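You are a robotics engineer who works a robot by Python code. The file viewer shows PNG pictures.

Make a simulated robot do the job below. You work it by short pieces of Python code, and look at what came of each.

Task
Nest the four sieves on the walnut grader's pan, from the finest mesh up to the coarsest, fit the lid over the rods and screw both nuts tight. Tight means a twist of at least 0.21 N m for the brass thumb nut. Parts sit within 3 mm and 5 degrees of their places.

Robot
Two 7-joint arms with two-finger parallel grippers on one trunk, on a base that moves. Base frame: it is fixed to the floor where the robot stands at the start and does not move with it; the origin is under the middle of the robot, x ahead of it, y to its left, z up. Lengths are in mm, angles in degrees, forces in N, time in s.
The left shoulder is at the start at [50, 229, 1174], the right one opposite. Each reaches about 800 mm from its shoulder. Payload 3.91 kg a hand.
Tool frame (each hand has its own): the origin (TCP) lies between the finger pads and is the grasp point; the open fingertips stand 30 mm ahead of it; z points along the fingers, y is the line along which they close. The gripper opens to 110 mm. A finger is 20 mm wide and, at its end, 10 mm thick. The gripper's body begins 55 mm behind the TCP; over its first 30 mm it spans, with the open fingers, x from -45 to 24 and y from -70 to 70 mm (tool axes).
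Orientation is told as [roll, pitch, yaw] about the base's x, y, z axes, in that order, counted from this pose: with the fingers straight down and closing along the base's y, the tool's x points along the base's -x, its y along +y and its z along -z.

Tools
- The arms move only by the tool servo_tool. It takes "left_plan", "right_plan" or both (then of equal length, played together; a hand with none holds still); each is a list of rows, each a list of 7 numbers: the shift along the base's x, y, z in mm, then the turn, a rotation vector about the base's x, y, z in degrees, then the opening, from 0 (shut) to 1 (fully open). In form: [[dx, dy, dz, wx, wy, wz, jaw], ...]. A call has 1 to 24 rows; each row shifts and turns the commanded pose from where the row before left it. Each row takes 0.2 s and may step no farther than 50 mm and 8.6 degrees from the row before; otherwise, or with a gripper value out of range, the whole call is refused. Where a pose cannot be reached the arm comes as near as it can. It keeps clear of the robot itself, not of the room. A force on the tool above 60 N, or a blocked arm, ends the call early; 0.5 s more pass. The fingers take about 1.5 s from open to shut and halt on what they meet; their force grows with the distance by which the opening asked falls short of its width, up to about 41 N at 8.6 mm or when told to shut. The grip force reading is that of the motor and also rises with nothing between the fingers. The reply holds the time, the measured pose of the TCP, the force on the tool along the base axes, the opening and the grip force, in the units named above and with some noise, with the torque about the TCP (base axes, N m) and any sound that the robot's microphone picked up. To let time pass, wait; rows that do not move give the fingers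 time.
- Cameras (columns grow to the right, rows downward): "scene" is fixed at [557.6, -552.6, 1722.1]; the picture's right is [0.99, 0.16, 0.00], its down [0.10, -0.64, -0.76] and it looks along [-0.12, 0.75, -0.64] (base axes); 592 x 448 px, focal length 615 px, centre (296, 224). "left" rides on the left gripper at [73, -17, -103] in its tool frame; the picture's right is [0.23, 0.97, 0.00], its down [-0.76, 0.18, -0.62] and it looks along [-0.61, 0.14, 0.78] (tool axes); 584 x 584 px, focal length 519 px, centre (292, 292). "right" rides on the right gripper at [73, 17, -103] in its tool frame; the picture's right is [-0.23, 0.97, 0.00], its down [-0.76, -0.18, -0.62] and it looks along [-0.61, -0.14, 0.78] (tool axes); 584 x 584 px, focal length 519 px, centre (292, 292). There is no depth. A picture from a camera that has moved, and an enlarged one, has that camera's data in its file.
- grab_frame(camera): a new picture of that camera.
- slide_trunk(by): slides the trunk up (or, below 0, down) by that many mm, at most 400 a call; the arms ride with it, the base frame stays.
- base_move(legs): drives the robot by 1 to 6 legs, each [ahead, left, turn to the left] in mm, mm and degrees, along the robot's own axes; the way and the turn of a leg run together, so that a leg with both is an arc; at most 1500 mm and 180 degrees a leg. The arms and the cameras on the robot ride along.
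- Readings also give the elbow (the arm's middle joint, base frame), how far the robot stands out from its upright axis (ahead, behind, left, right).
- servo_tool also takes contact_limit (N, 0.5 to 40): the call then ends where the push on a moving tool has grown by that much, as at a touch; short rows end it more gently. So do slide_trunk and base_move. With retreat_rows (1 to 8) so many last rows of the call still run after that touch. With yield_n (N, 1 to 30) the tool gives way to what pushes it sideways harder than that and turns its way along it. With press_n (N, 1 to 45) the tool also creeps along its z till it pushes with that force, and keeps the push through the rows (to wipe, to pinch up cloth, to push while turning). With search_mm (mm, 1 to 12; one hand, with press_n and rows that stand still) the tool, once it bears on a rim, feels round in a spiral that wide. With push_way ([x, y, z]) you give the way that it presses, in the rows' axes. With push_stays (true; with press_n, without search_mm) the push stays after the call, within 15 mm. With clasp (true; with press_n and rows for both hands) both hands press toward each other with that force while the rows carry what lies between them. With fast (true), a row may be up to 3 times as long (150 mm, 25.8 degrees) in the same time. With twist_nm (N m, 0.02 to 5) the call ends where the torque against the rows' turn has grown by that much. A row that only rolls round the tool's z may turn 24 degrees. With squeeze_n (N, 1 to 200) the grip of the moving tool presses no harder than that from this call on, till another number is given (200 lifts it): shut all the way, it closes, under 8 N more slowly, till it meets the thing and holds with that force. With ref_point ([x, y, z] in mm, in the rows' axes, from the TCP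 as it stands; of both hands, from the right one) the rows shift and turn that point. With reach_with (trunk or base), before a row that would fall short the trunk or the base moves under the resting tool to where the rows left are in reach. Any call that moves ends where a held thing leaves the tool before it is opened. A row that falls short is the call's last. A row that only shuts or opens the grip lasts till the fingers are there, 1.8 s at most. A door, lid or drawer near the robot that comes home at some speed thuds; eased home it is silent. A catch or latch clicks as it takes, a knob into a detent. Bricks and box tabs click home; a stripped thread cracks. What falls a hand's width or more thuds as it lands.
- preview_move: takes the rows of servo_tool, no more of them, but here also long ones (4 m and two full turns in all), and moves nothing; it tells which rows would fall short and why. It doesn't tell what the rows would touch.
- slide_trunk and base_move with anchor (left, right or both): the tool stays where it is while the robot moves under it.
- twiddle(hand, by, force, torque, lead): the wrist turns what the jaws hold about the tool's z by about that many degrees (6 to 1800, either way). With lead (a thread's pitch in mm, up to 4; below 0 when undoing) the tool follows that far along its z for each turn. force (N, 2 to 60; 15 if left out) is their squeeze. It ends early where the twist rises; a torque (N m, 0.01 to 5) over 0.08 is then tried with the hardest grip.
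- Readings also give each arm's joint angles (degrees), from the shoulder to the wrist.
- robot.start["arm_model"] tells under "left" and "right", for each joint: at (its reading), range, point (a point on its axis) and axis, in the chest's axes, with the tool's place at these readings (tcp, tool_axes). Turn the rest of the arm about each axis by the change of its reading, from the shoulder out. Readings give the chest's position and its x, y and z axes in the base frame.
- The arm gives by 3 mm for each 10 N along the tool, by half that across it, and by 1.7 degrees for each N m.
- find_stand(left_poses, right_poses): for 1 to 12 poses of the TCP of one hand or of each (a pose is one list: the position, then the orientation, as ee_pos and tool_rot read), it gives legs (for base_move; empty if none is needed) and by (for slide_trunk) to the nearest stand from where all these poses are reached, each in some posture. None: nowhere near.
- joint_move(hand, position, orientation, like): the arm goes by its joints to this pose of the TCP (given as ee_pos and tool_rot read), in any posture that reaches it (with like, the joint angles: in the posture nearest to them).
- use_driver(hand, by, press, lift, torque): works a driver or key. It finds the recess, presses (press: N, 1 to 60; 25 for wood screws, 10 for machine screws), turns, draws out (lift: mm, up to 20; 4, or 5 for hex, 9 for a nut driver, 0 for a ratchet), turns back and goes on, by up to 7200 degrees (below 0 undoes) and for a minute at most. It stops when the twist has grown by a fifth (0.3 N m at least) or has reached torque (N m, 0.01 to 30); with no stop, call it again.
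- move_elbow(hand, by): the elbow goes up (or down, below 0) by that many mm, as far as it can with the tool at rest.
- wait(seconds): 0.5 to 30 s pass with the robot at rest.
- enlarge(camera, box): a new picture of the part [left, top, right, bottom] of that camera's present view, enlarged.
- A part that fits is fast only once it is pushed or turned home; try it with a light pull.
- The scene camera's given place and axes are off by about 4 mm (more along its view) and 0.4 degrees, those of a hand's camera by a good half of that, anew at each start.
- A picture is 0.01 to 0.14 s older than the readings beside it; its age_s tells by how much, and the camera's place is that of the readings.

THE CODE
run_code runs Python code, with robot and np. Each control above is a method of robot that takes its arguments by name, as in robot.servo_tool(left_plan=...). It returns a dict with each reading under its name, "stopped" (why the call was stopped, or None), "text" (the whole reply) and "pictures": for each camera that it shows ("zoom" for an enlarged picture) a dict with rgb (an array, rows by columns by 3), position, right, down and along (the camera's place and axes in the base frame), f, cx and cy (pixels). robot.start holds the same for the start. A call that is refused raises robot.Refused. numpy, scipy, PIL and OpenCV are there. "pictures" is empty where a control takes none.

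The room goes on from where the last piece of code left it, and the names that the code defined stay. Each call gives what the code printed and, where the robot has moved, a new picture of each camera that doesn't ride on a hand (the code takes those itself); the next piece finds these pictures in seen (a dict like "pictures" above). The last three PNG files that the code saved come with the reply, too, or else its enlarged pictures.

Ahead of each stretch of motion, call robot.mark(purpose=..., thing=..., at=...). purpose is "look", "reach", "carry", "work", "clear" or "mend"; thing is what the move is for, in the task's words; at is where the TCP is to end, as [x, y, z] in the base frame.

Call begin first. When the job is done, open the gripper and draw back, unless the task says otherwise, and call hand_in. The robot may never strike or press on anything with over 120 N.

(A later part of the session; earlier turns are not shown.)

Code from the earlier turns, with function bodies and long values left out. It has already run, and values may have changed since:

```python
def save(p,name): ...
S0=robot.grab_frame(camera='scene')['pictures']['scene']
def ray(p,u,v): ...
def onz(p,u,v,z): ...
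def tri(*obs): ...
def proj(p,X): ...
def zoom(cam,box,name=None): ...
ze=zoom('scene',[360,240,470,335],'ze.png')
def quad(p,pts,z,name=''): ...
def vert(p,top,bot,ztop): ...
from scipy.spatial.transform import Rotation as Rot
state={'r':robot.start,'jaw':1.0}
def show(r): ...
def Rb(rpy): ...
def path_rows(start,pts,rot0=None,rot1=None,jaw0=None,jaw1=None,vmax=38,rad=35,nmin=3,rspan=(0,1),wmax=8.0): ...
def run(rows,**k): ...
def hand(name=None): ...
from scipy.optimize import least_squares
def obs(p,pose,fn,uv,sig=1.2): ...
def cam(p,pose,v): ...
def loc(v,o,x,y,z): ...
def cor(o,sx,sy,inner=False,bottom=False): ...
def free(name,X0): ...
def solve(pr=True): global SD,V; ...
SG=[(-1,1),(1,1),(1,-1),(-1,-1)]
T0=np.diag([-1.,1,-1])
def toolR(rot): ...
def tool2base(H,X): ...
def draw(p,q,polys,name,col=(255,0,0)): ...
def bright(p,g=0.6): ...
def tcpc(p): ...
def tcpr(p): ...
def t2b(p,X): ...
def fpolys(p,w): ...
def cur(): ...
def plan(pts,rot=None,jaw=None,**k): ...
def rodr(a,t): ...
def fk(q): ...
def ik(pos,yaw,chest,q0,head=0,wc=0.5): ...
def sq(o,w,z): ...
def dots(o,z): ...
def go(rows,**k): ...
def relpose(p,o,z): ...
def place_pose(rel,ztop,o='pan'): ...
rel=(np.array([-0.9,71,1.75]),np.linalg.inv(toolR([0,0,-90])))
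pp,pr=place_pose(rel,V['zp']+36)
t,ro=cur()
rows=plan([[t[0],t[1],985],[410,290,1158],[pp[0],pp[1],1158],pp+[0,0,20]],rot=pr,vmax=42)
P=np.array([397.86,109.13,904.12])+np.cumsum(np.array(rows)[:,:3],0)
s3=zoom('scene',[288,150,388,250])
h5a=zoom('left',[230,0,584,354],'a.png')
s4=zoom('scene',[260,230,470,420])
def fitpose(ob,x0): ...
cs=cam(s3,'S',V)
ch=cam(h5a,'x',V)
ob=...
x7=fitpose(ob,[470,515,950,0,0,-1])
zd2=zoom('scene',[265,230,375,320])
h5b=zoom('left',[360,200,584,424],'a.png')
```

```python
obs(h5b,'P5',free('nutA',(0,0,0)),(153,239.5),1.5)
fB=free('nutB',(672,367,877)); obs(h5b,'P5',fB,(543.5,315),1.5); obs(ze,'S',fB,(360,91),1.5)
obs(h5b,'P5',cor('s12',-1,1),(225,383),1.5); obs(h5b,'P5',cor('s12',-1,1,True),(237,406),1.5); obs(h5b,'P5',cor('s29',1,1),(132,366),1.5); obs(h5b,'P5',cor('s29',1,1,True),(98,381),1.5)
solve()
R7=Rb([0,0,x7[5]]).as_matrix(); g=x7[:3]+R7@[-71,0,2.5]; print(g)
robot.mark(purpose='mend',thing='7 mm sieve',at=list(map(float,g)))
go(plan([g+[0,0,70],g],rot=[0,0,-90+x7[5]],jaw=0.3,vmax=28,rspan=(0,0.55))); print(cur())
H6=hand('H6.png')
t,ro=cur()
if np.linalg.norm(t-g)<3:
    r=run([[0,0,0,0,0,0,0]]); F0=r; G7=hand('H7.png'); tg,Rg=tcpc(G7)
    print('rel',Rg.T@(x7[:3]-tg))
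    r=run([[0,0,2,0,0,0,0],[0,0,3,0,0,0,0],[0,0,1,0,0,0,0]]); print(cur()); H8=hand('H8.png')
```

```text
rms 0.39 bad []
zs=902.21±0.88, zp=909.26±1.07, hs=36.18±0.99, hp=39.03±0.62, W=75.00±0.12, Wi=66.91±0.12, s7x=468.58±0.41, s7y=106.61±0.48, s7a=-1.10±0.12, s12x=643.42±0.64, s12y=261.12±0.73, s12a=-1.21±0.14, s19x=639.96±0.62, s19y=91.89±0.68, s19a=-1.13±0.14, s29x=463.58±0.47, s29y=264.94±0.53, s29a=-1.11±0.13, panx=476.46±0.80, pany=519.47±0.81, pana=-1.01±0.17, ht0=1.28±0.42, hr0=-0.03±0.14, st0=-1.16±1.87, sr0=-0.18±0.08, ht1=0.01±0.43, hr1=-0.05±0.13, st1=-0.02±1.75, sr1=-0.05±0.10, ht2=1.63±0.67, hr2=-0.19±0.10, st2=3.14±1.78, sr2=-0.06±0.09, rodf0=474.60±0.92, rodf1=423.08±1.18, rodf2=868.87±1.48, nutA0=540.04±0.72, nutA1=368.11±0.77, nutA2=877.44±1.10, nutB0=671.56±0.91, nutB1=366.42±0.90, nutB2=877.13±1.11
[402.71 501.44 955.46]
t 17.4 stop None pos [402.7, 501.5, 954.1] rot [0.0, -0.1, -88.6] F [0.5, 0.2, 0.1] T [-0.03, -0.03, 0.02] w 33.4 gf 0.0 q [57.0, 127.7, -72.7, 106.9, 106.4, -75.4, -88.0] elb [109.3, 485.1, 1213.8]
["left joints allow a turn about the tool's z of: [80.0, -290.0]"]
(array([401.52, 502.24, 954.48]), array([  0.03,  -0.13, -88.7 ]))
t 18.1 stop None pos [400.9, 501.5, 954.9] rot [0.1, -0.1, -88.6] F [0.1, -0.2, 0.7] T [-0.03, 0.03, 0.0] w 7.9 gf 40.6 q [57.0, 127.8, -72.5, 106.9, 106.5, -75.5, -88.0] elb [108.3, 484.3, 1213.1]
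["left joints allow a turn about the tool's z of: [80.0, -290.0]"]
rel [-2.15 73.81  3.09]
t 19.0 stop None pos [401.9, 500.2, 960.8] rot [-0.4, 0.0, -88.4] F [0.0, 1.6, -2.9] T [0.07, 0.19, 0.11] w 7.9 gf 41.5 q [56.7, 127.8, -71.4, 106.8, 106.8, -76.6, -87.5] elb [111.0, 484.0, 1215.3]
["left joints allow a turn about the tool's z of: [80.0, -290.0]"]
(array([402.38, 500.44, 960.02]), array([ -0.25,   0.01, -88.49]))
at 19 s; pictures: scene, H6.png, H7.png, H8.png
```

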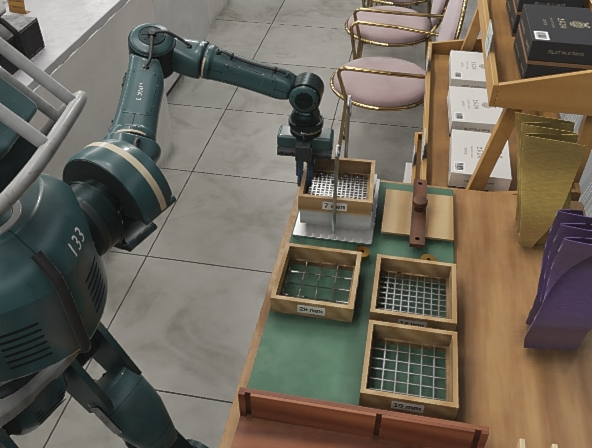

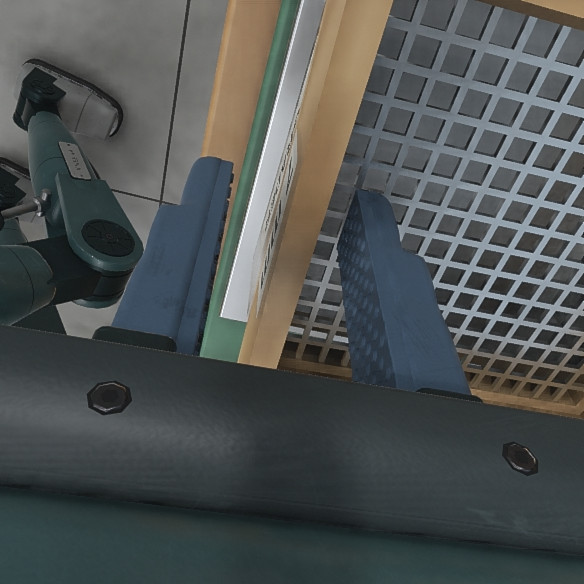

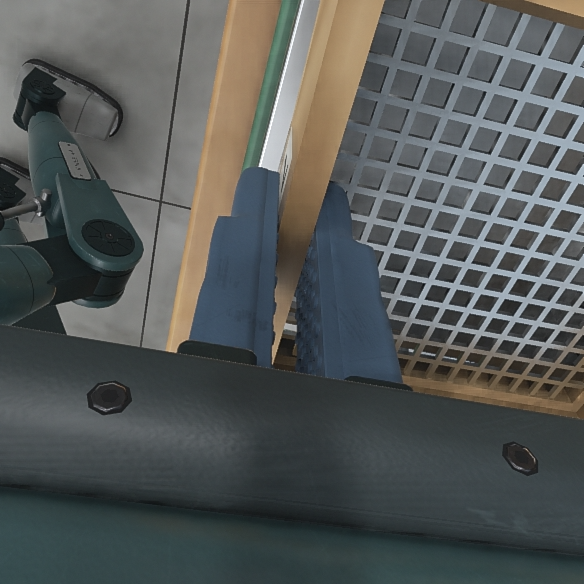

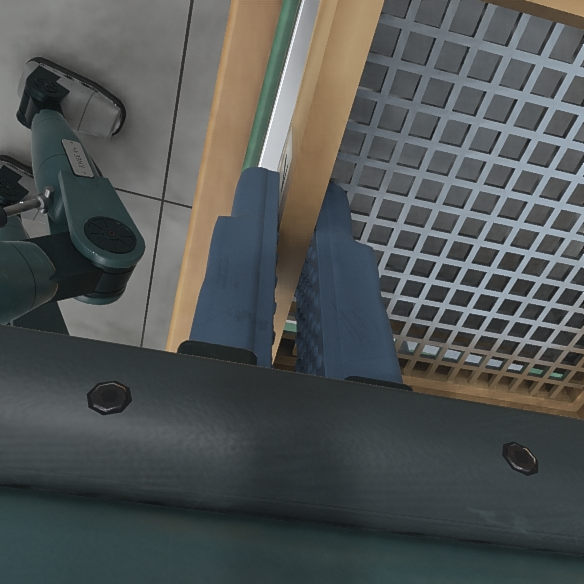

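```python
def inhand(p,u,v,zt):
    c=cam(p,'x',V); t,R=tcpc(p); o,d=ray(c,u,v); o=R.T@(o-t); d=R.T@d; return o+d*(zt-o[2])/d[2]
print(inhand(H8,495,0,2),inhand(H8,584,25,2),inhand(H8,383,0,2))
rel=(np.array([-1.0,71,2.0]),np.linalg.inv(toolR([0,0,-90])))
pp,pr=place_pose(rel,V['zp']+36); print(pp,pr)
robot.mark(purpose='mend',thing='7 mm sieve',at=list(map(float,pp)))
go(plan([pp+[0,0,12]],rot=pr,vmax=8)); print(cur())
def check_over(zrel,name='s2.png'):
    t,ro=cur(); z=t[2]-zrel
    uv=proj(cam(S0,'S',V),loc(V,'pan',0,0,z-20)); s=zoom('scene',[int(uv[0]-55),int(uv[1]-44),int(uv[0]+55),int(uv[1]+44)])
    draw(s,cam(s,'S',V),dots('pan',z),name); print([proj(cam(s,'S',V),d[0]).round(1).tolist() for d in dots('pan',z)]); return s
s6=check_over(2.0); H9=hand('H9.png')
```

```text
[64.1  22.81  2.  ] [64.14 40.35  2.  ] [59.55  3.6   2.  ]
[405.49 521.73 947.26] [  0.     0.   -91.01]
t 20.3 stop None pos [405.8, 520.0, 958.7] rot [0.2, -0.1, -91.1] F [-0.4, 0.2, -2.6] T [0.01, 0.15, 0.01] w 7.9 gf 40.8 q [57.4, 127.1, -72.6, 102.7, 106.9, -76.7, -93.7] elb [111.2, 488.8, 1210.2]
["left joints allow a turn about the tool's z of: [80.0, -300.0]"]
(array([404.94, 521.59, 959.59]), array([  0.18,  -0.11, -91.  ]))
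[[151.9, 69.8], [167.1, 81.6], [494.5, 104.5], [474.4, 112.9], [464.7, 314.1], [446.3, 299.8], [92.0, 272.9], [115.0, 263.3]]
at 20 s; pictures: scene, s2.png, H9.png
```

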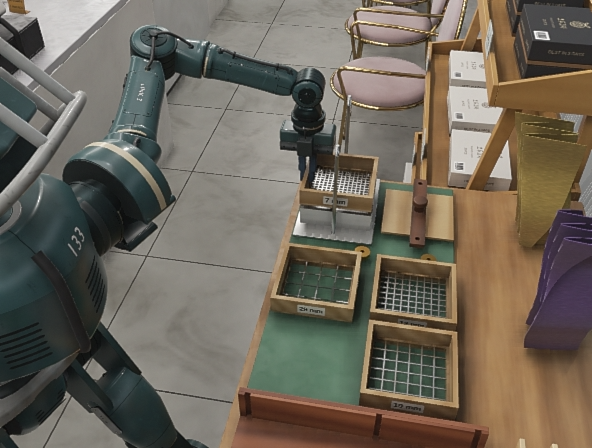

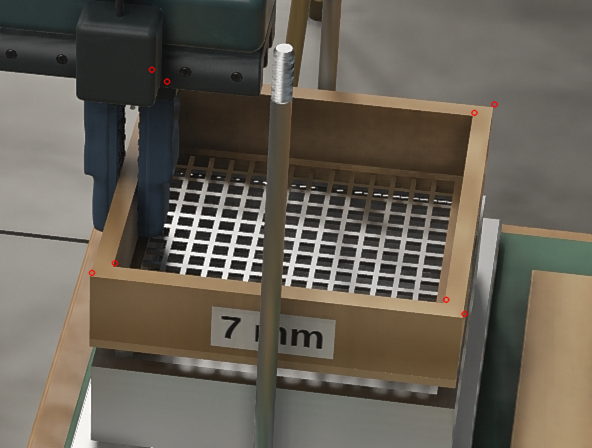

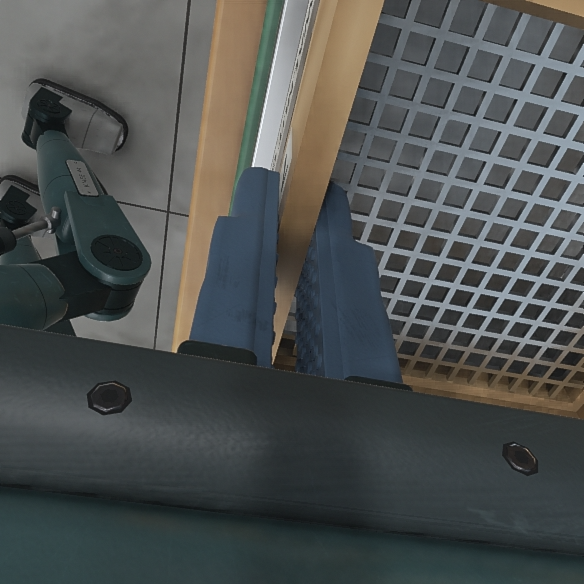

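```python
r=run([[0.5,1.2,-2,0,0,0,0]]+[[0,0,-3,0,0,0,0]]*3+[[0,0,-1.5,0,0,0,0],[0,0,-1,0,0,0,0]],contact_limit=6); print(cur())
s6=check_over(2.0); H9=hand('H9.png')
```

```text
t 21.7 stop None pos [406.7, 522.2, 948.2] rot [0.3, 0.0, -91.1] F [-0.1, -0.2, 0.9] T [0.08, 0.15, -0.01] w 7.9 gf 40.7 q [57.4, 126.3, -74.4, 102.4, 106.3, -75.0, -93.8] elb [115.5, 488.6, 1208.5]
["left joints allow a turn about the tool's z of: [80.0, -300.0]"]
(array([405.17, 523.13, 947.98]), array([  0.12,   0.05, -91.14]))
[[151.5, 71.5], [166.6, 83.4], [492.2, 106.4], [472.2, 114.8], [462.3, 316.7], [444.1, 302.4], [91.9, 275.4], [114.7, 265.8]]
at 22 s; pictures: scene, s2.png, H9.png
```

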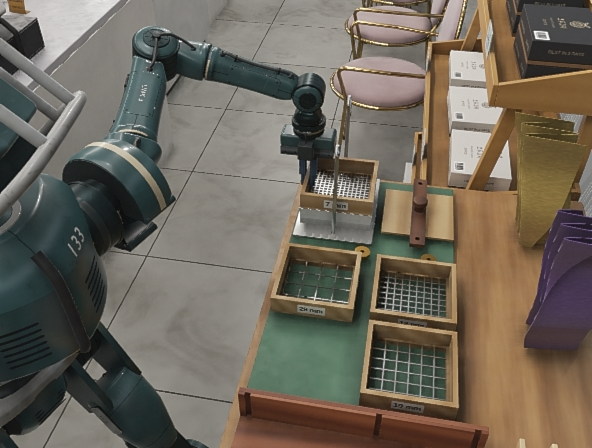

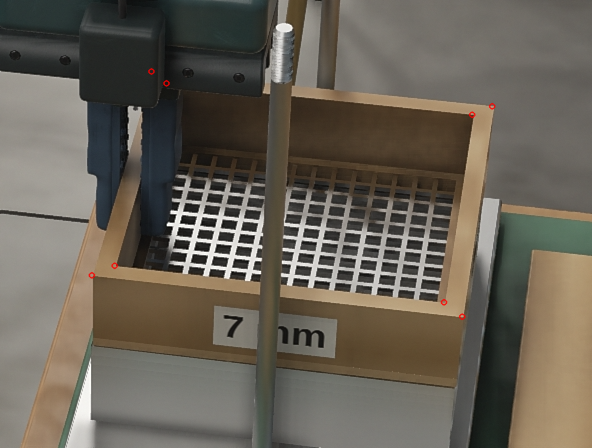

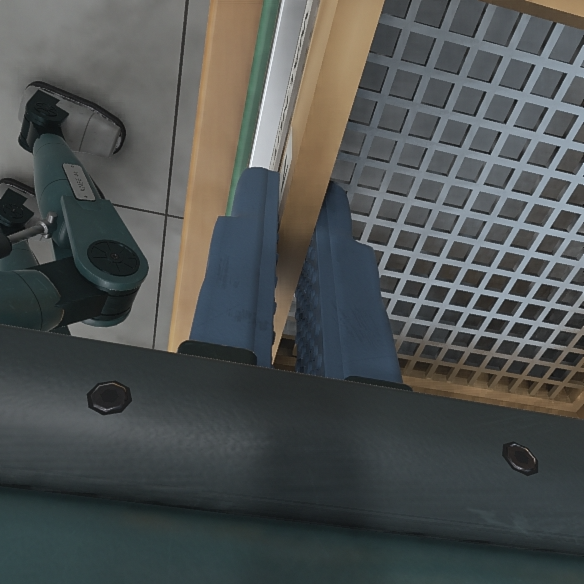

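```python
t,ro=cur()
robot.mark(purpose='clear',thing='7 mm sieve',at=[405,523,1065])
run([[0,0,0,0,0,0,0.21]])
g=loc(V,'s12',-71,0,V['zs']+2.5); print(g)
robot.mark(purpose='reach',thing='12 mm sieve',at=list(map(float,g)))
rows=plan([[t[0]-2,t[1],1068],[408,360,1068],g+[0,0,105],g+[0,0,75]],rot=[0,0,-90+V['s12a']],vmax=38); print(len(rows))
go(rows); print(cur())
H10=hand(); h10=zoom('left',[220,80,584,444]); draw(h10,cam(h10,'x',V),dots('s12',V['zs'])+dots('s19',V['zs']),'a.png')
print([proj(cam(h10,'x',V),d[0]).round(1).tolist() for d in dots('s12',V['zs'])[4:]])
s=zoom('scene',[285,145,395,245]); draw(s,cam(s,'S',V),dots('pan',V['zp']+36),'s2.png')
```

```text
t 22.5 stop None pos [407.2, 521.8, 946.2] rot [0.2, 0.0, -91.1] F [-0.2, -0.9, 0.2] T [0.01, -0.01, -0.01] w 22.8 gf 0.0 q [57.4, 126.2, -74.6, 102.4, 106.2, -74.8, -93.8] elb [116.6, 489.6, 1211.2]
["left joints allow a turn about the tool's z of: [80.0, -300.0]"]
[572.44 262.62 904.71]
16
t 26.2 stop None pos [575.7, 260.7, 977.5] rot [0.2, 0.0, -91.1] F [0.7, 0.3, 0.1] T [-0.02, 0.04, 0.01] w 22.8 gf 0.0 q [-27.3, 117.4, 17.8, 98.0, 112.9, -75.3, -54.7] elb [329.2, 417.9, 1235.9]
["left joints allow a turn about the tool's z of: [120.0, -250.0]"]
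(array([574.25, 261.91, 978.99]), array([  0.19,   0.05, -91.17]))
[[518.9, 435.6], [508.6, 412.5], [28.6, 347.0], [62.6, 330.0]]
at 26 s; pictures: scene, a.png, s2.png
```

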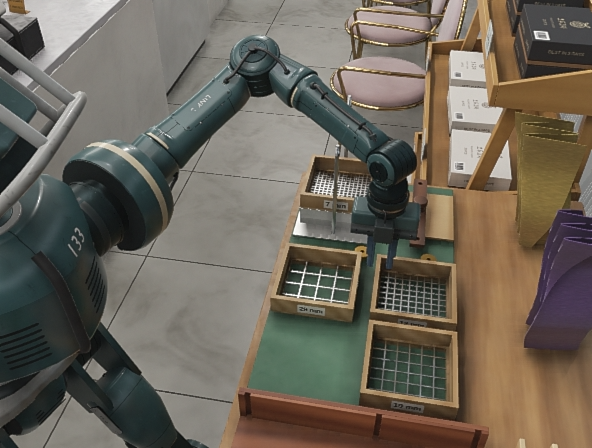

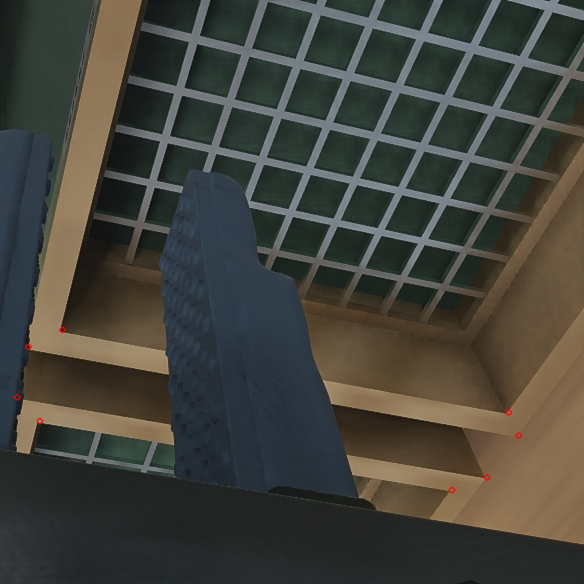

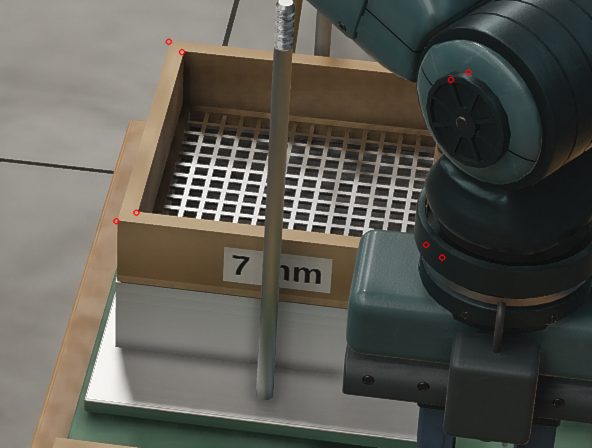

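```python
go(plan([g+[0,0,35],g],rot=[0,0,-90+V['s12a']],vmax=22)); t,ro=cur(); print(t,ro)
if np.linalg.norm(t-g)<3.5:
    run([[0,0,0,0,0,0,0]]); print(cur())
G12=hand('H4.png'); print(relpose(G12,'s12',V['zs'])[0])
e=zoom('left',[464,0,584,120],'a.png')
```

```text
t 27.8 stop None pos [572.6, 263.4, 903.2] rot [-0.2, -0.1, -91.1] F [0.4, 0.3, 0.0] T [-0.01, -0.01, -0.02] w 22.8 gf 0.1 q [-37.3, 116.2, 16.9, 98.9, 108.9, -65.2, -53.6] elb [345.9, 418.5, 1215.5]
["left joints allow a turn about the tool's z of: [120.0, -250.0]"]
[571.92 264.29 904.14] [ -0.27  -0.09 -91.17]
t 28.6 stop None pos [572.6, 263.4, 903.1] rot [-0.1, -0.1, -91.1] F [-0.1, 0.1, -0.1] T [0.0, -0.04, 0.01] w 7.9 gf 41.1 q [-37.2, 116.1, 16.8, 99.0, 108.8, -65.1, -53.5] elb [345.9, 418.5, 1215.5]
["left joints allow a turn about the tool's z of: [120.0, -250.0]"]
(array([572.02, 264.38, 904.07]), array([ -0.16,  -0.1 , -91.16]))
[-1.8  71.46  1.66]
at 29 s; pictures: scene, H4.png, a.png
```

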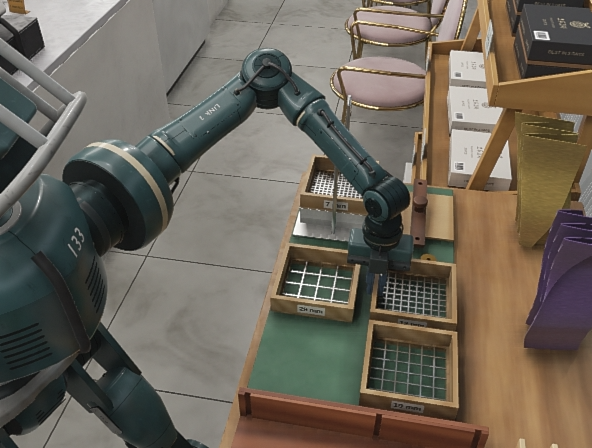

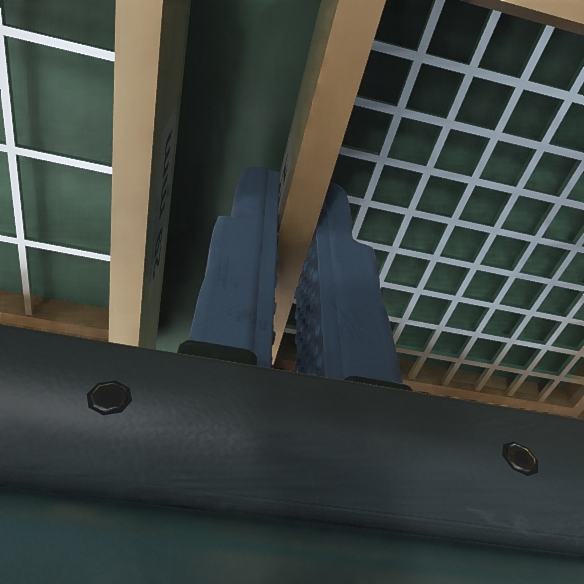

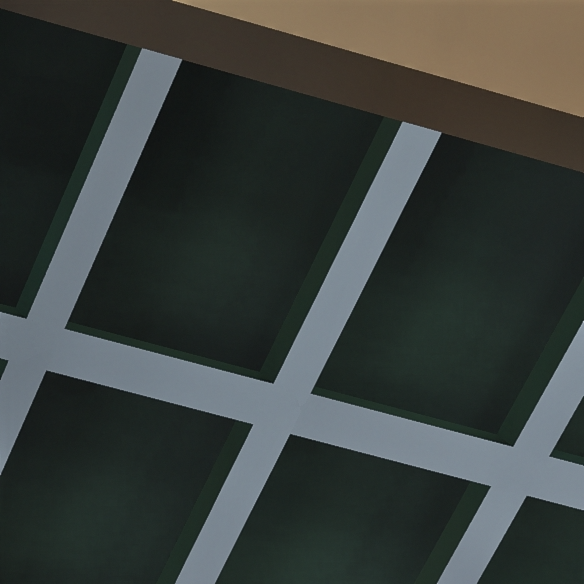

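```python
rel=(np.array([-2.0,71,1.9]),np.linalg.inv(toolR([0,0,-90])))
pp,pr=place_pose(rel,V['zp']+72); print(pp,pr)
t,ro=cur()
rows=plan([[t[0],t[1],985],[560,pp[1]-2,1040],[pp[0],pp[1],1035],pp+[0,0,13]],rot=pr,vmax=30,rad=40); print(len(rows))
robot.mark(purpose='carry',thing='12 mm sieve',at=list(map(float,pp)))
go(rows); print(cur())
s6=check_over(1.9); H9=hand('H9.png')
```

```text
[405.5  522.73 983.16] [  0.     0.   -91.01]
19
t 32.9 stop None pos [406.5, 522.5, 996.1] rot [-0.3, 0.2, -91.3] F [-0.7, 0.5, -2.4] T [0.02, 0.13, 0.01] w 7.6 gf 40.9 q [52.7, 128.9, -65.6, 101.0, 110.8, -80.4, -95.3] elb [110.5, 481.8, 1231.7]
["left joints allow a turn about the tool's z of: [80.0, -300.0]"]
(array([406.42, 522.53, 995.78]), array([ -0.25,   0.35, -91.3 ]))
[[148.2, 70.3], [163.7, 82.0], [496.9, 104.6], [476.5, 112.8], [467.1, 311.7], [448.4, 297.5], [87.3, 270.9], [110.7, 261.4]]
at 33 s; pictures: scene, s2.png, H9.png
```

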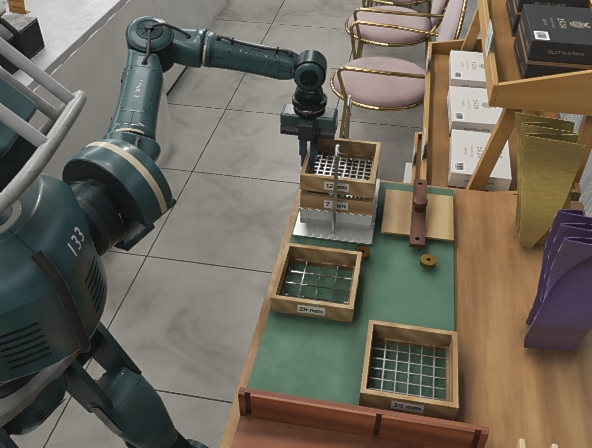

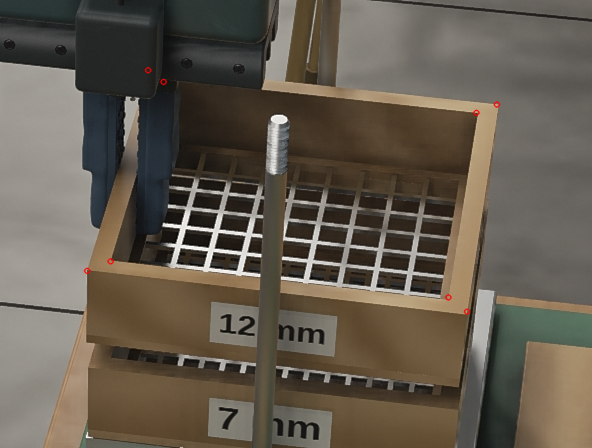

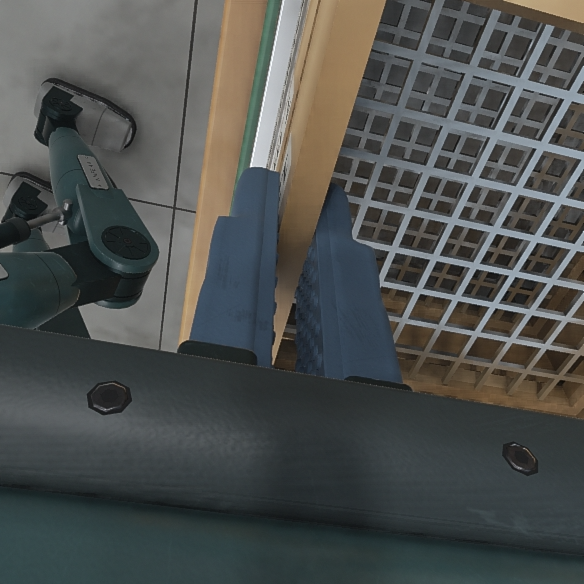

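```python
r=run([[-0.2,0.4,-2,0,0,0,0]]+[[0,0,-3,0,0,0,0]]*3+[[0,0,-1.2,0,0,0,0],[0,0,-0.6,0,0,0,0]],contact_limit=6); print(cur())
s6=check_over(1.9)
```

```text
t 34.3 stop None pos [405.4, 523.6, 984.0] rot [0.1, 0.0, -91.3] F [0.4, -1.1, -1.4] T [0.02, 0.12, -0.01] w 7.6 gf 41.3 q [53.4, 128.7, -67.9, 101.3, 110.5, -78.4, -95.7] elb [112.7, 482.2, 1226.9]
["left joints allow a turn about the tool's z of: [80.0, -300.0]"]
(array([404.43, 524.09, 984.83]), array([  0.05,  -0.01, -91.29]))
[[152.9, 71.6], [168.2, 83.3], [499.7, 105.9], [479.4, 114.2], [469.9, 313.8], [451.3, 299.6], [92.3, 272.9], [115.5, 263.4]]
at 34 s; pictures: scene, s2.png
```

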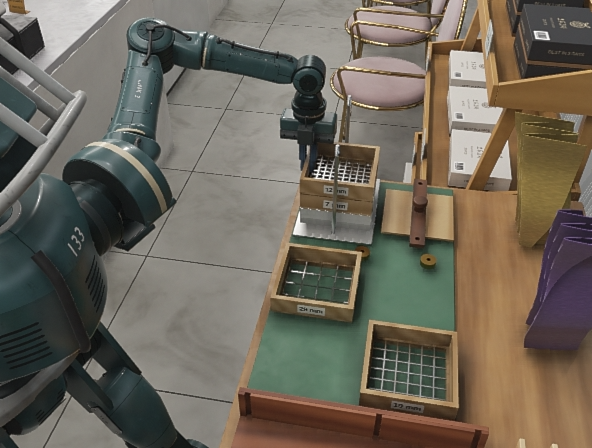

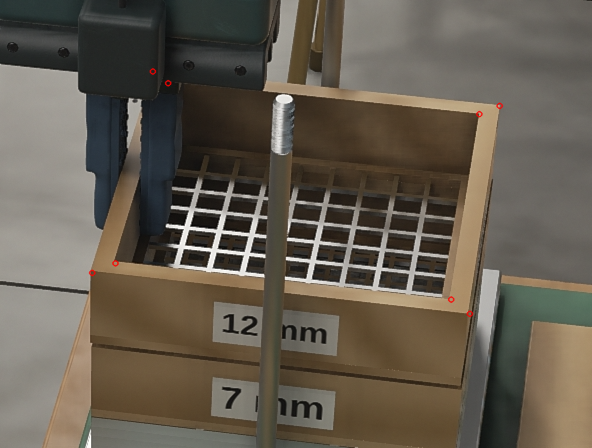

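```python
znB=zoom('scene',[380,215,478,290],'s4.png')
run([[0,0,-1.6,0,0,0,0],[0,0,0,0,0,0,0.21]])
t,ro=cur(); print(t)
g=loc(V,'s19',-71,0,V['zs']+2.5); print(g)
robot.mark(purpose='reach',thing='19 mm sieve',at=list(map(float,g)))
rows=plan([[t[0]-1,t[1],1070],[408,360,1070],g+[0,0,105],g+[0,0,75]],rot=[0,0,-90+V['s19a']],vmax=40); print(len(rows))
go(rows); print(cur())
H10=hand(); h10=zoom('left',[220,80,584,444]); draw(h10,cam(h10,'x',V),dots('s19',V['zs']),'a.png')
s=zoom('scene',[285,130,395,230]); draw(s,cam(s,'S',V),dots('pan',V['zp']+72),'s2.png')
```

```text
t 34.9 stop None pos [405.5, 522.4, 983.8] rot [0.1, 0.0, -91.3] F [-0.1, -1.0, -1.0] T [0.02, -0.01, -0.02] w 22.4 gf 0.1 q [53.4, 128.6, -68.0, 101.4, 110.3, -78.3, -95.5] elb [112.7, 482.2, 1226.9]
["left joints allow a turn about the tool's z of: [80.0, -300.0]"]
[405.48 524.24 983.15]
[568.98  93.3  904.71]
17
t 38.8 stop None pos [570.5, 93.5, 978.5] rot [0.0, 0.2, -90.8] F [0.9, -0.5, 0.2] T [-0.03, 0.01, 0.0] w 22.4 gf 0.0 q [-45.9, 138.5, 36.5, 97.3, 120.8, -68.6, -35.6] elb [398.4, 316.0, 1267.8]
["left joints allow a turn about the tool's z of: [140.0, -210.0]"]
(array([569.08,  93.53, 979.46]), array([  0.  ,   0.26, -90.74]))
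at 39 s; pictures: scene, s4.png, a.png, s2.png
```

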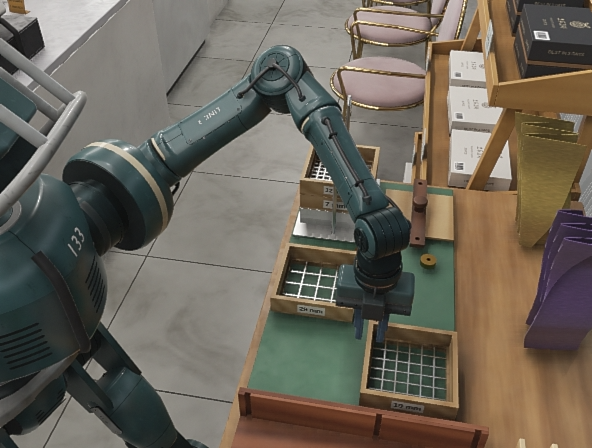

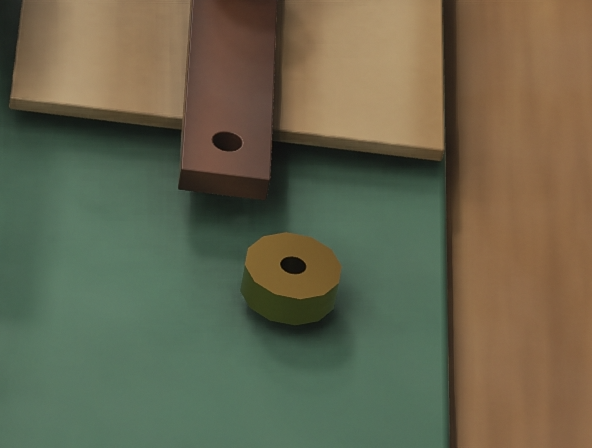

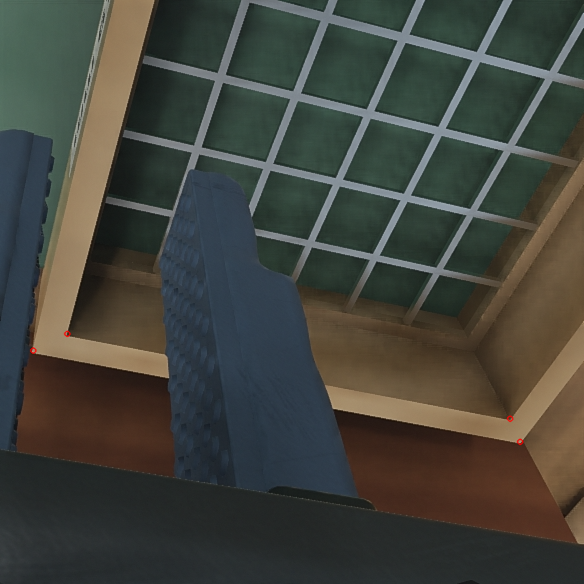

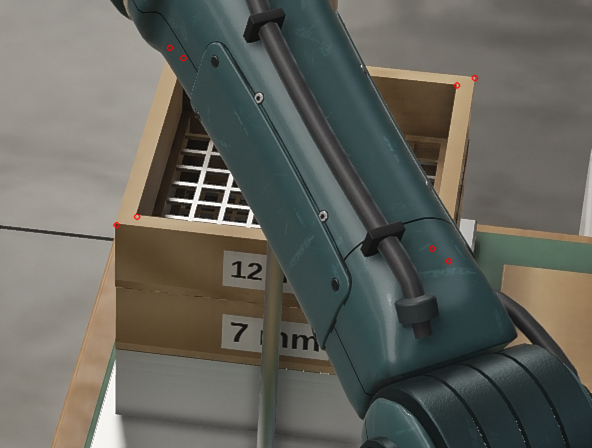

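```python
go(plan([g+[0,0,35],g],rot=[0,0,-90+V['s19a']],vmax=22)); t,ro=cur(); print(t,ro)
if np.linalg.norm(t-g)<3.5:
    run([[0,0,0,0,0,0,0]]); print(cur())
G19=hand('H4.png'); rp=relpose(G19,'s19',V['zs'])[0]; print(rp)
def edge_x(e,zt):
    im=np.asarray(e['rgb']).astype(float).mean(2); out=[]
    for u in (470,520,570):
        col=im[:260,u-2:u+3].mean(1); d=col[2:]-col[:-2]; i=np.where(d<-0.18*col[0])[0][0]; i=i+np.argmin(d[i:i+5]); out.append(inhand(e,u+.5,i+1.5,zt)[0])
    return np.array(out)
print('12:',edge_x(e,1.8)); e=zoom('left',[464,0,584,120],'a.png'); print('19:',edge_x(e,rp[2]))
```

```text
t 40.3 stop None pos [570.0, 90.9, 904.3] rot [0.1, -0.2, -91.3] F [0.0, 0.7, -0.1] T [0.02, 0.0, 0.02] w 22.4 gf 0.1 q [-54.4, 139.3, 34.4, 98.2, 115.7, -58.8, -33.6] elb [416.9, 305.6, 1239.8]
["left joints allow a turn about the tool's z of: [140.0, -210.0]"]
[568.93  93.27 903.88] [  0.05  -0.12 -91.3 ]
t 41.1 stop None pos [569.9, 90.9, 904.3] rot [0.1, -0.2, -91.3] F [-0.7, -0.2, 0.7] T [0.03, 0.03, 0.03] w 7.3 gf 40.4 q [-54.4, 139.3, 34.4, 98.2, 115.7, -58.8, -33.6] elb [416.9, 305.6, 1239.8]
["left joints allow a turn about the tool's z of: [140.0, -210.0]"]
(array([568.75,  93.26, 903.98]), array([  0.05,  -0.13, -91.29]))
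[ 0.24 71.22  1.84]
12: [64.26 64.27 64.27]
19: [65.22 65.73 65.74]
at 41 s; pictures: scene, H4.png, a.png
```

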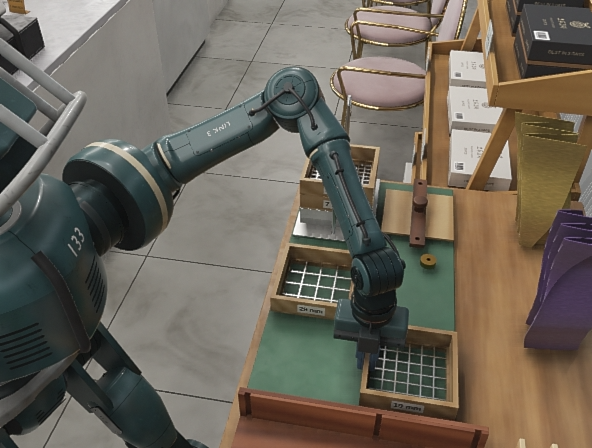

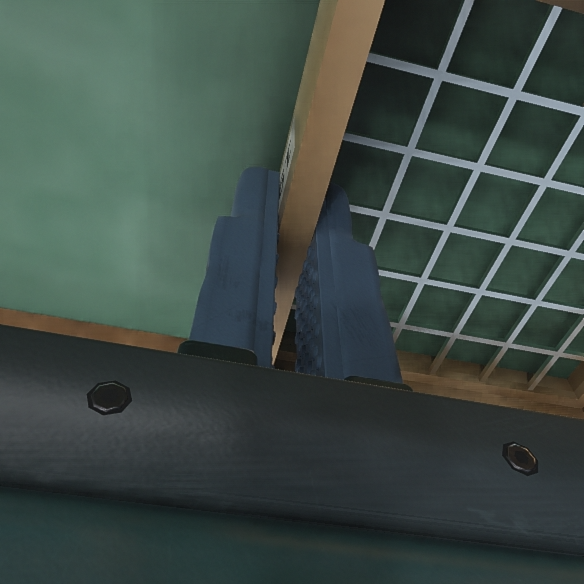

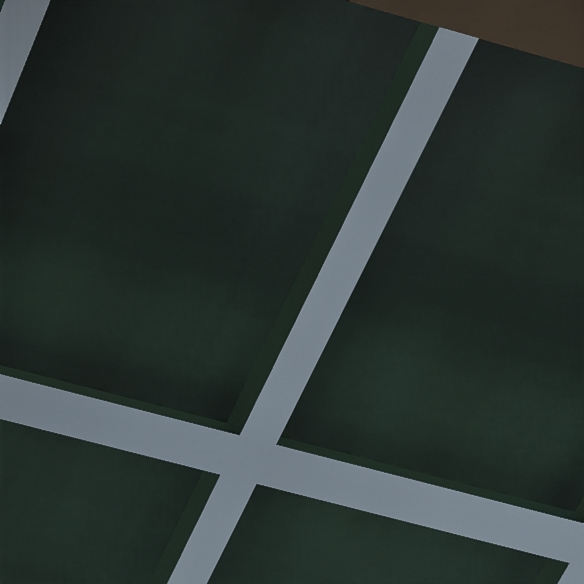

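```python
def ledge(e,v): return inhand(e,584,v,35)[0]
dx=ledge(e,68)-ledge(e,172); print(ledge(e,68),ledge(e,172),dx)
LEDGE0=ledge(e,172)+2.4
rel=(np.array([-2.4+dx,71,1.9]),np.linalg.inv(toolR([0,0,-90])))
pp,pr=place_pose(rel,V['zp']+108); print(pp,pr)
t,ro=cur()
rows=plan([[t[0],t[1]+2,985],[560,pp[1]-2,1056],[pp[0],pp[1],1056],pp+[0,0,13]],rot=pr,vmax=32,rad=40); print(len(rows))
robot.mark(purpose='carry',thing='19 mm sieve',at=list(map(float,pp)))
go(rows); print(cur())
s6=check_over(1.9); H9=hand('H9.png')
```

```text
63.64163175508616 59.51575291684634 4.125878838239821
[ 405.44  519.   1019.16] [  0.     0.   -91.01]
23
t 46.9 stop None pos [404.0, 517.3, 1032.7] rot [-0.2, 0.0, -91.0] F [-0.7, 0.1, -1.5] T [0.01, 0.1, 0.01] w 7.3 gf 40.7 q [56.7, 128.5, -60.3, 99.8, 110.1, -89.2, -93.9] elb [105.9, 479.8, 1219.3]
["left joints allow a turn about the tool's z of: [80.0, -290.0]"]
(array([ 404.76,  518.19, 1032.51]), array([ -0.2 ,  -0.06, -91.  ]))
[[144.6, 72.5], [160.3, 84.0], [499.6, 106.2], [478.9, 114.3], [470.0, 310.3], [450.8, 296.3], [82.6, 270.1], [106.4, 260.7]]
at 47 s; pictures: scene, s2.png, H9.png
```

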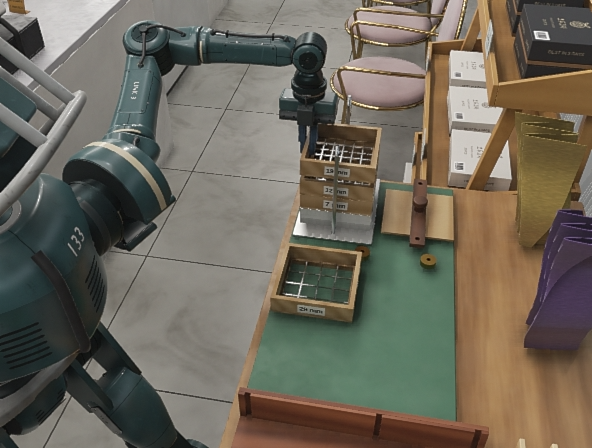

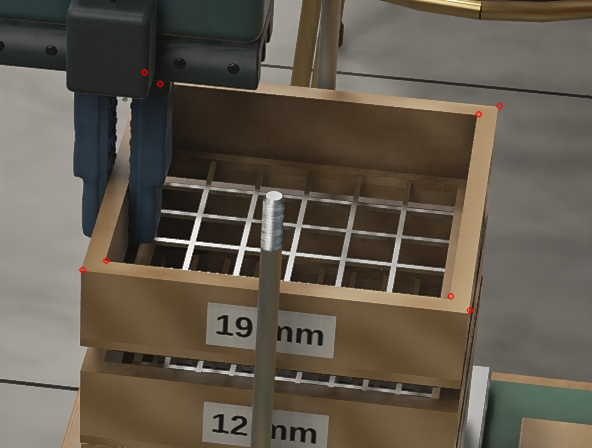

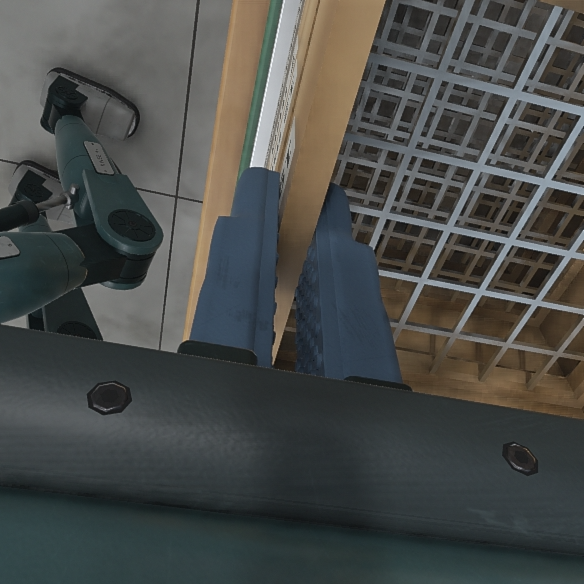

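```python
r=run([[0.5,0.4,-2,0,0,0,0]]+[[0,0,-3.3,0,0,0,0]]*3+[[0,0,-1.4,0,0,0,0],[0,0,-0.7,0,0,0,0]],contact_limit=6); print(cur())
s6=check_over(1.9)
```

```text
t 48.2 stop None pos [406.9, 517.8, 1018.9] rot [0.0, -0.1, -90.9] F [0.6, 0.8, 0.9] T [-0.14, 0.03, -0.01] w 7.3 gf 41.0 q [57.2, 128.1, -62.6, 100.4, 109.4, -87.1, -93.6] elb [108.7, 487.4, 1217.3]
["left joints allow a turn about the tool's z of: [80.0, -290.0]"]
(array([ 406.35,  518.18, 1020.16]), array([ -0.03,  -0.06, -91.01]))
[[149.2, 72.3], [164.8, 83.9], [502.1, 106.2], [481.4, 114.4], [472.4, 311.4], [453.4, 297.3], [87.6, 271.0], [111.3, 261.5]]
at 48 s; pictures: scene, s2.png
```

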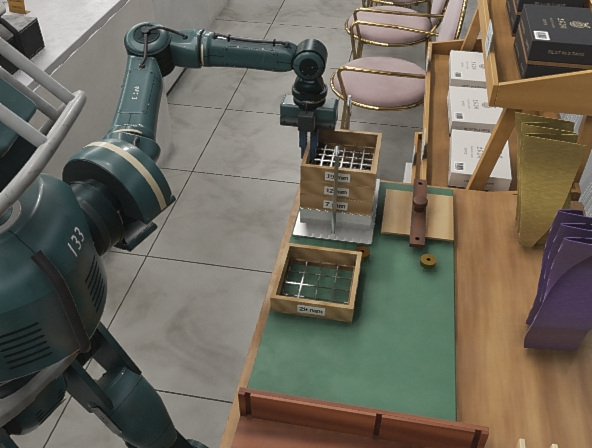

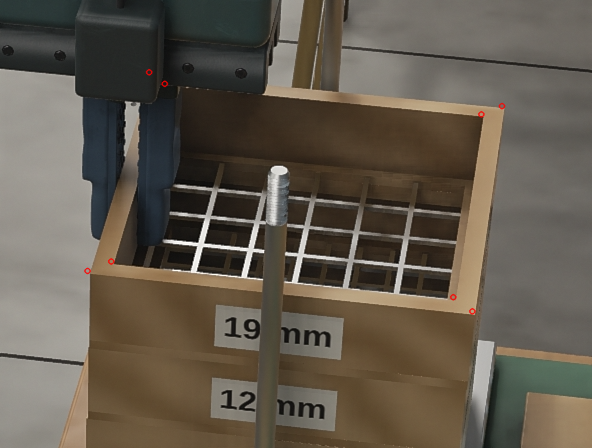

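```python
robot.mark(purpose='clear',thing='19 mm sieve',at=[405,518,1078])
run([[0,0,0,0,0,0,0.21]])
t,ro=cur(); print(t)
g=loc(V,'s29',-71,0,V['zs']+2.5); print(g)
robot.mark(purpose='reach',thing='29 mm sieve',at=list(map(float,g)))
rows=plan([[t[0]-1,t[1],1078],[400,350,1078],g+[0,0,105],g+[0,0,75]],rot=[0,0,-90+V['s29a']],vmax=40,rad=30); print(len(rows))
go(rows); print(cur())
H10=hand(); h10=zoom('left',[220,80,584,444]); draw(h10,cam(h10,'x',V),dots('s29',V['zs']),'a.png')
s=zoom('scene',[285,115,405,225]); draw(s,cam(s,'S',V),dots('pan',V['zp']+108),'s2.png')
print(robot.preview_move(left_plan=plan([g+[0,0,35],g],rot=[0,0,-90+V['s29a']],vmax=22))['text'])
```

```text
t 49.3 stop None pos [407.3, 517.5, 1018.3] rot [-0.1, 0.0, -90.9] F [-0.2, 0.6, -0.2] T [-0.03, 0.0, 0.0] w 23.5 gf 0.0 q [57.2, 128.1, -62.8, 100.4, 109.2, -86.9, -93.7] elb [108.7, 487.4, 1217.3]
["left joints allow a turn about the tool's z of: [80.0, -290.0]"]
[ 406.53  519.3  1018.42]
[392.59 266.31 904.71]
11
t 52.0 stop None pos [394.5, 267.3, 978.1] rot [-0.1, 0.1, -91.4] F [-0.6, 0.6, -0.1] T [-0.03, 0.01, 0.04] w 23.5 gf 0.0 q [37.6, 115.5, -35.5, 137.8, 107.3, -78.8, -40.1] elb [196.3, 486.5, 1221.9]
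["left joints allow a turn about the tool's z of: [130.0, -230.0]"]
(array([394.89, 266.62, 978.86]), array([ -0.08,   0.09, -91.47]))
every row is in reach
at 52 s; pictures: scene, a.png, s2.png
```

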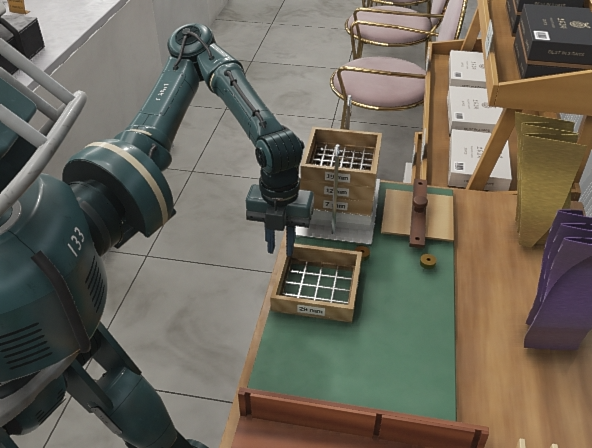

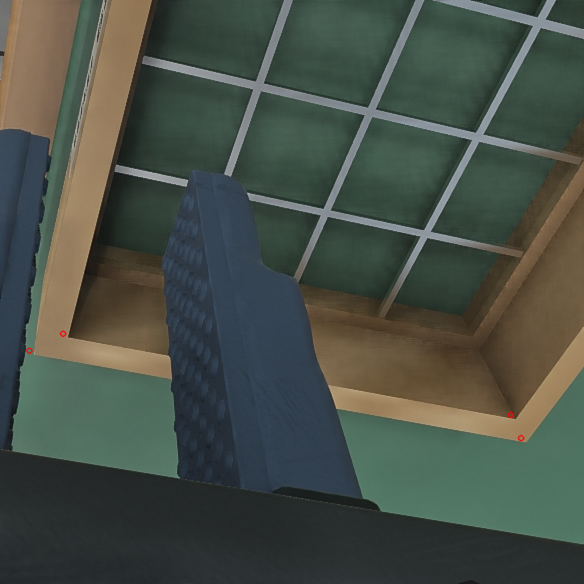

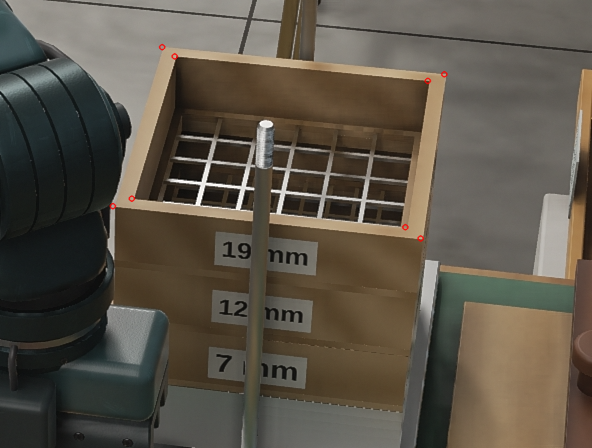

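```python
g=g+[0.8,0,0]
go(plan([g+[0,0,35],g],rot=[0,0,-90+V['s29a']],vmax=22)); t,ro=cur(); print(t,ro)
if np.linalg.norm(t-g)<3.5:
    run([[0,0,0,0,0,0,0]]); print(cur())
G29=hand('H4.png'); rp=relpose(G29,'s29',V['zs'])[0]; print(rp)
e=zoom('left',[464,0,584,120],'a.png')
```

```text
t 53.4 stop None pos [394.5, 264.1, 906.1] rot [-0.1, 0.1, -90.8] F [0.8, -1.2, -0.2] T [0.01, 0.02, 0.0] w 23.5 gf 0.1 q [31.1, 110.8, -45.0, 139.0, 93.1, -69.1, -34.8] elb [224.2, 483.9, 1204.9]
["left joints allow a turn about the tool's z of: [130.0, -220.0]"]
[392.69 264.61 908.23] [ -0.4    0.12 -91.02]
[ 1.58 70.91  5.52]
at 53 s; pictures: scene, H4.png, a.png
```

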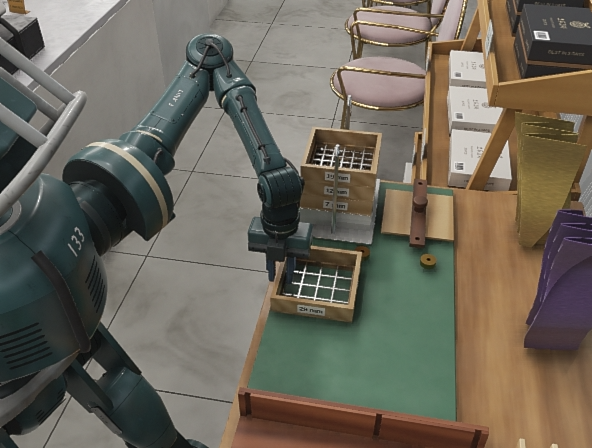

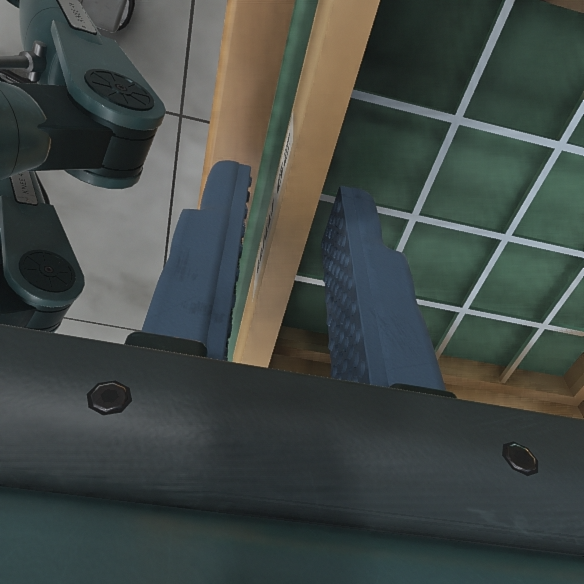

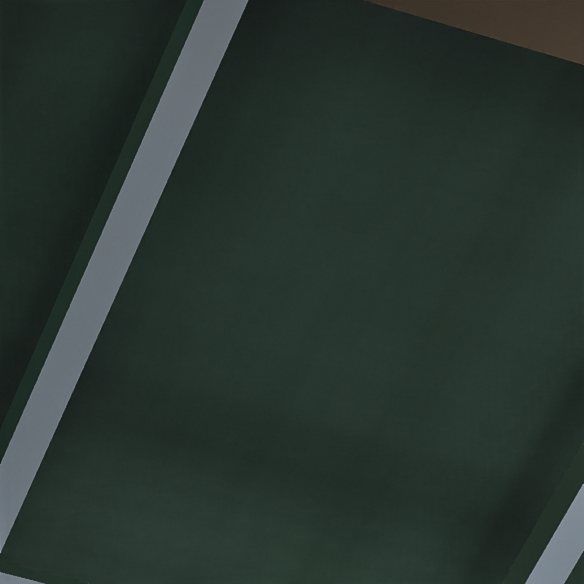

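```python
run([[-0.5,1.0,-2,0,0,0,0.21],[0,0,0,0,0,0,0]]); print(cur())
G29=hand('H4.png'); rp=relpose(G29,'s29',V['zs'])[0]; print(rp)
e=zoom('left',[464,0,584,120],'a.png')
```

```text
t 54.3 stop None pos [392.2, 264.5, 904.9] rot [0.0, 0.1, -90.8] F [-0.1, 0.6, 1.4] T [-0.04, -0.01, -0.02] w 7.6 gf 40.9 q [30.9, 110.8, -45.4, 139.1, 92.5, -68.6, -34.7] elb [224.2, 483.9, 1204.9]
["left joints allow a turn about the tool's z of: [130.0, -200.0]"]
(array([392.13, 265.26, 904.7 ]), array([ -0.09,   0.14, -90.95]))
[ 0.86 71.45  2.38]
at 54 s; pictures: scene, H4.png, a.png
```

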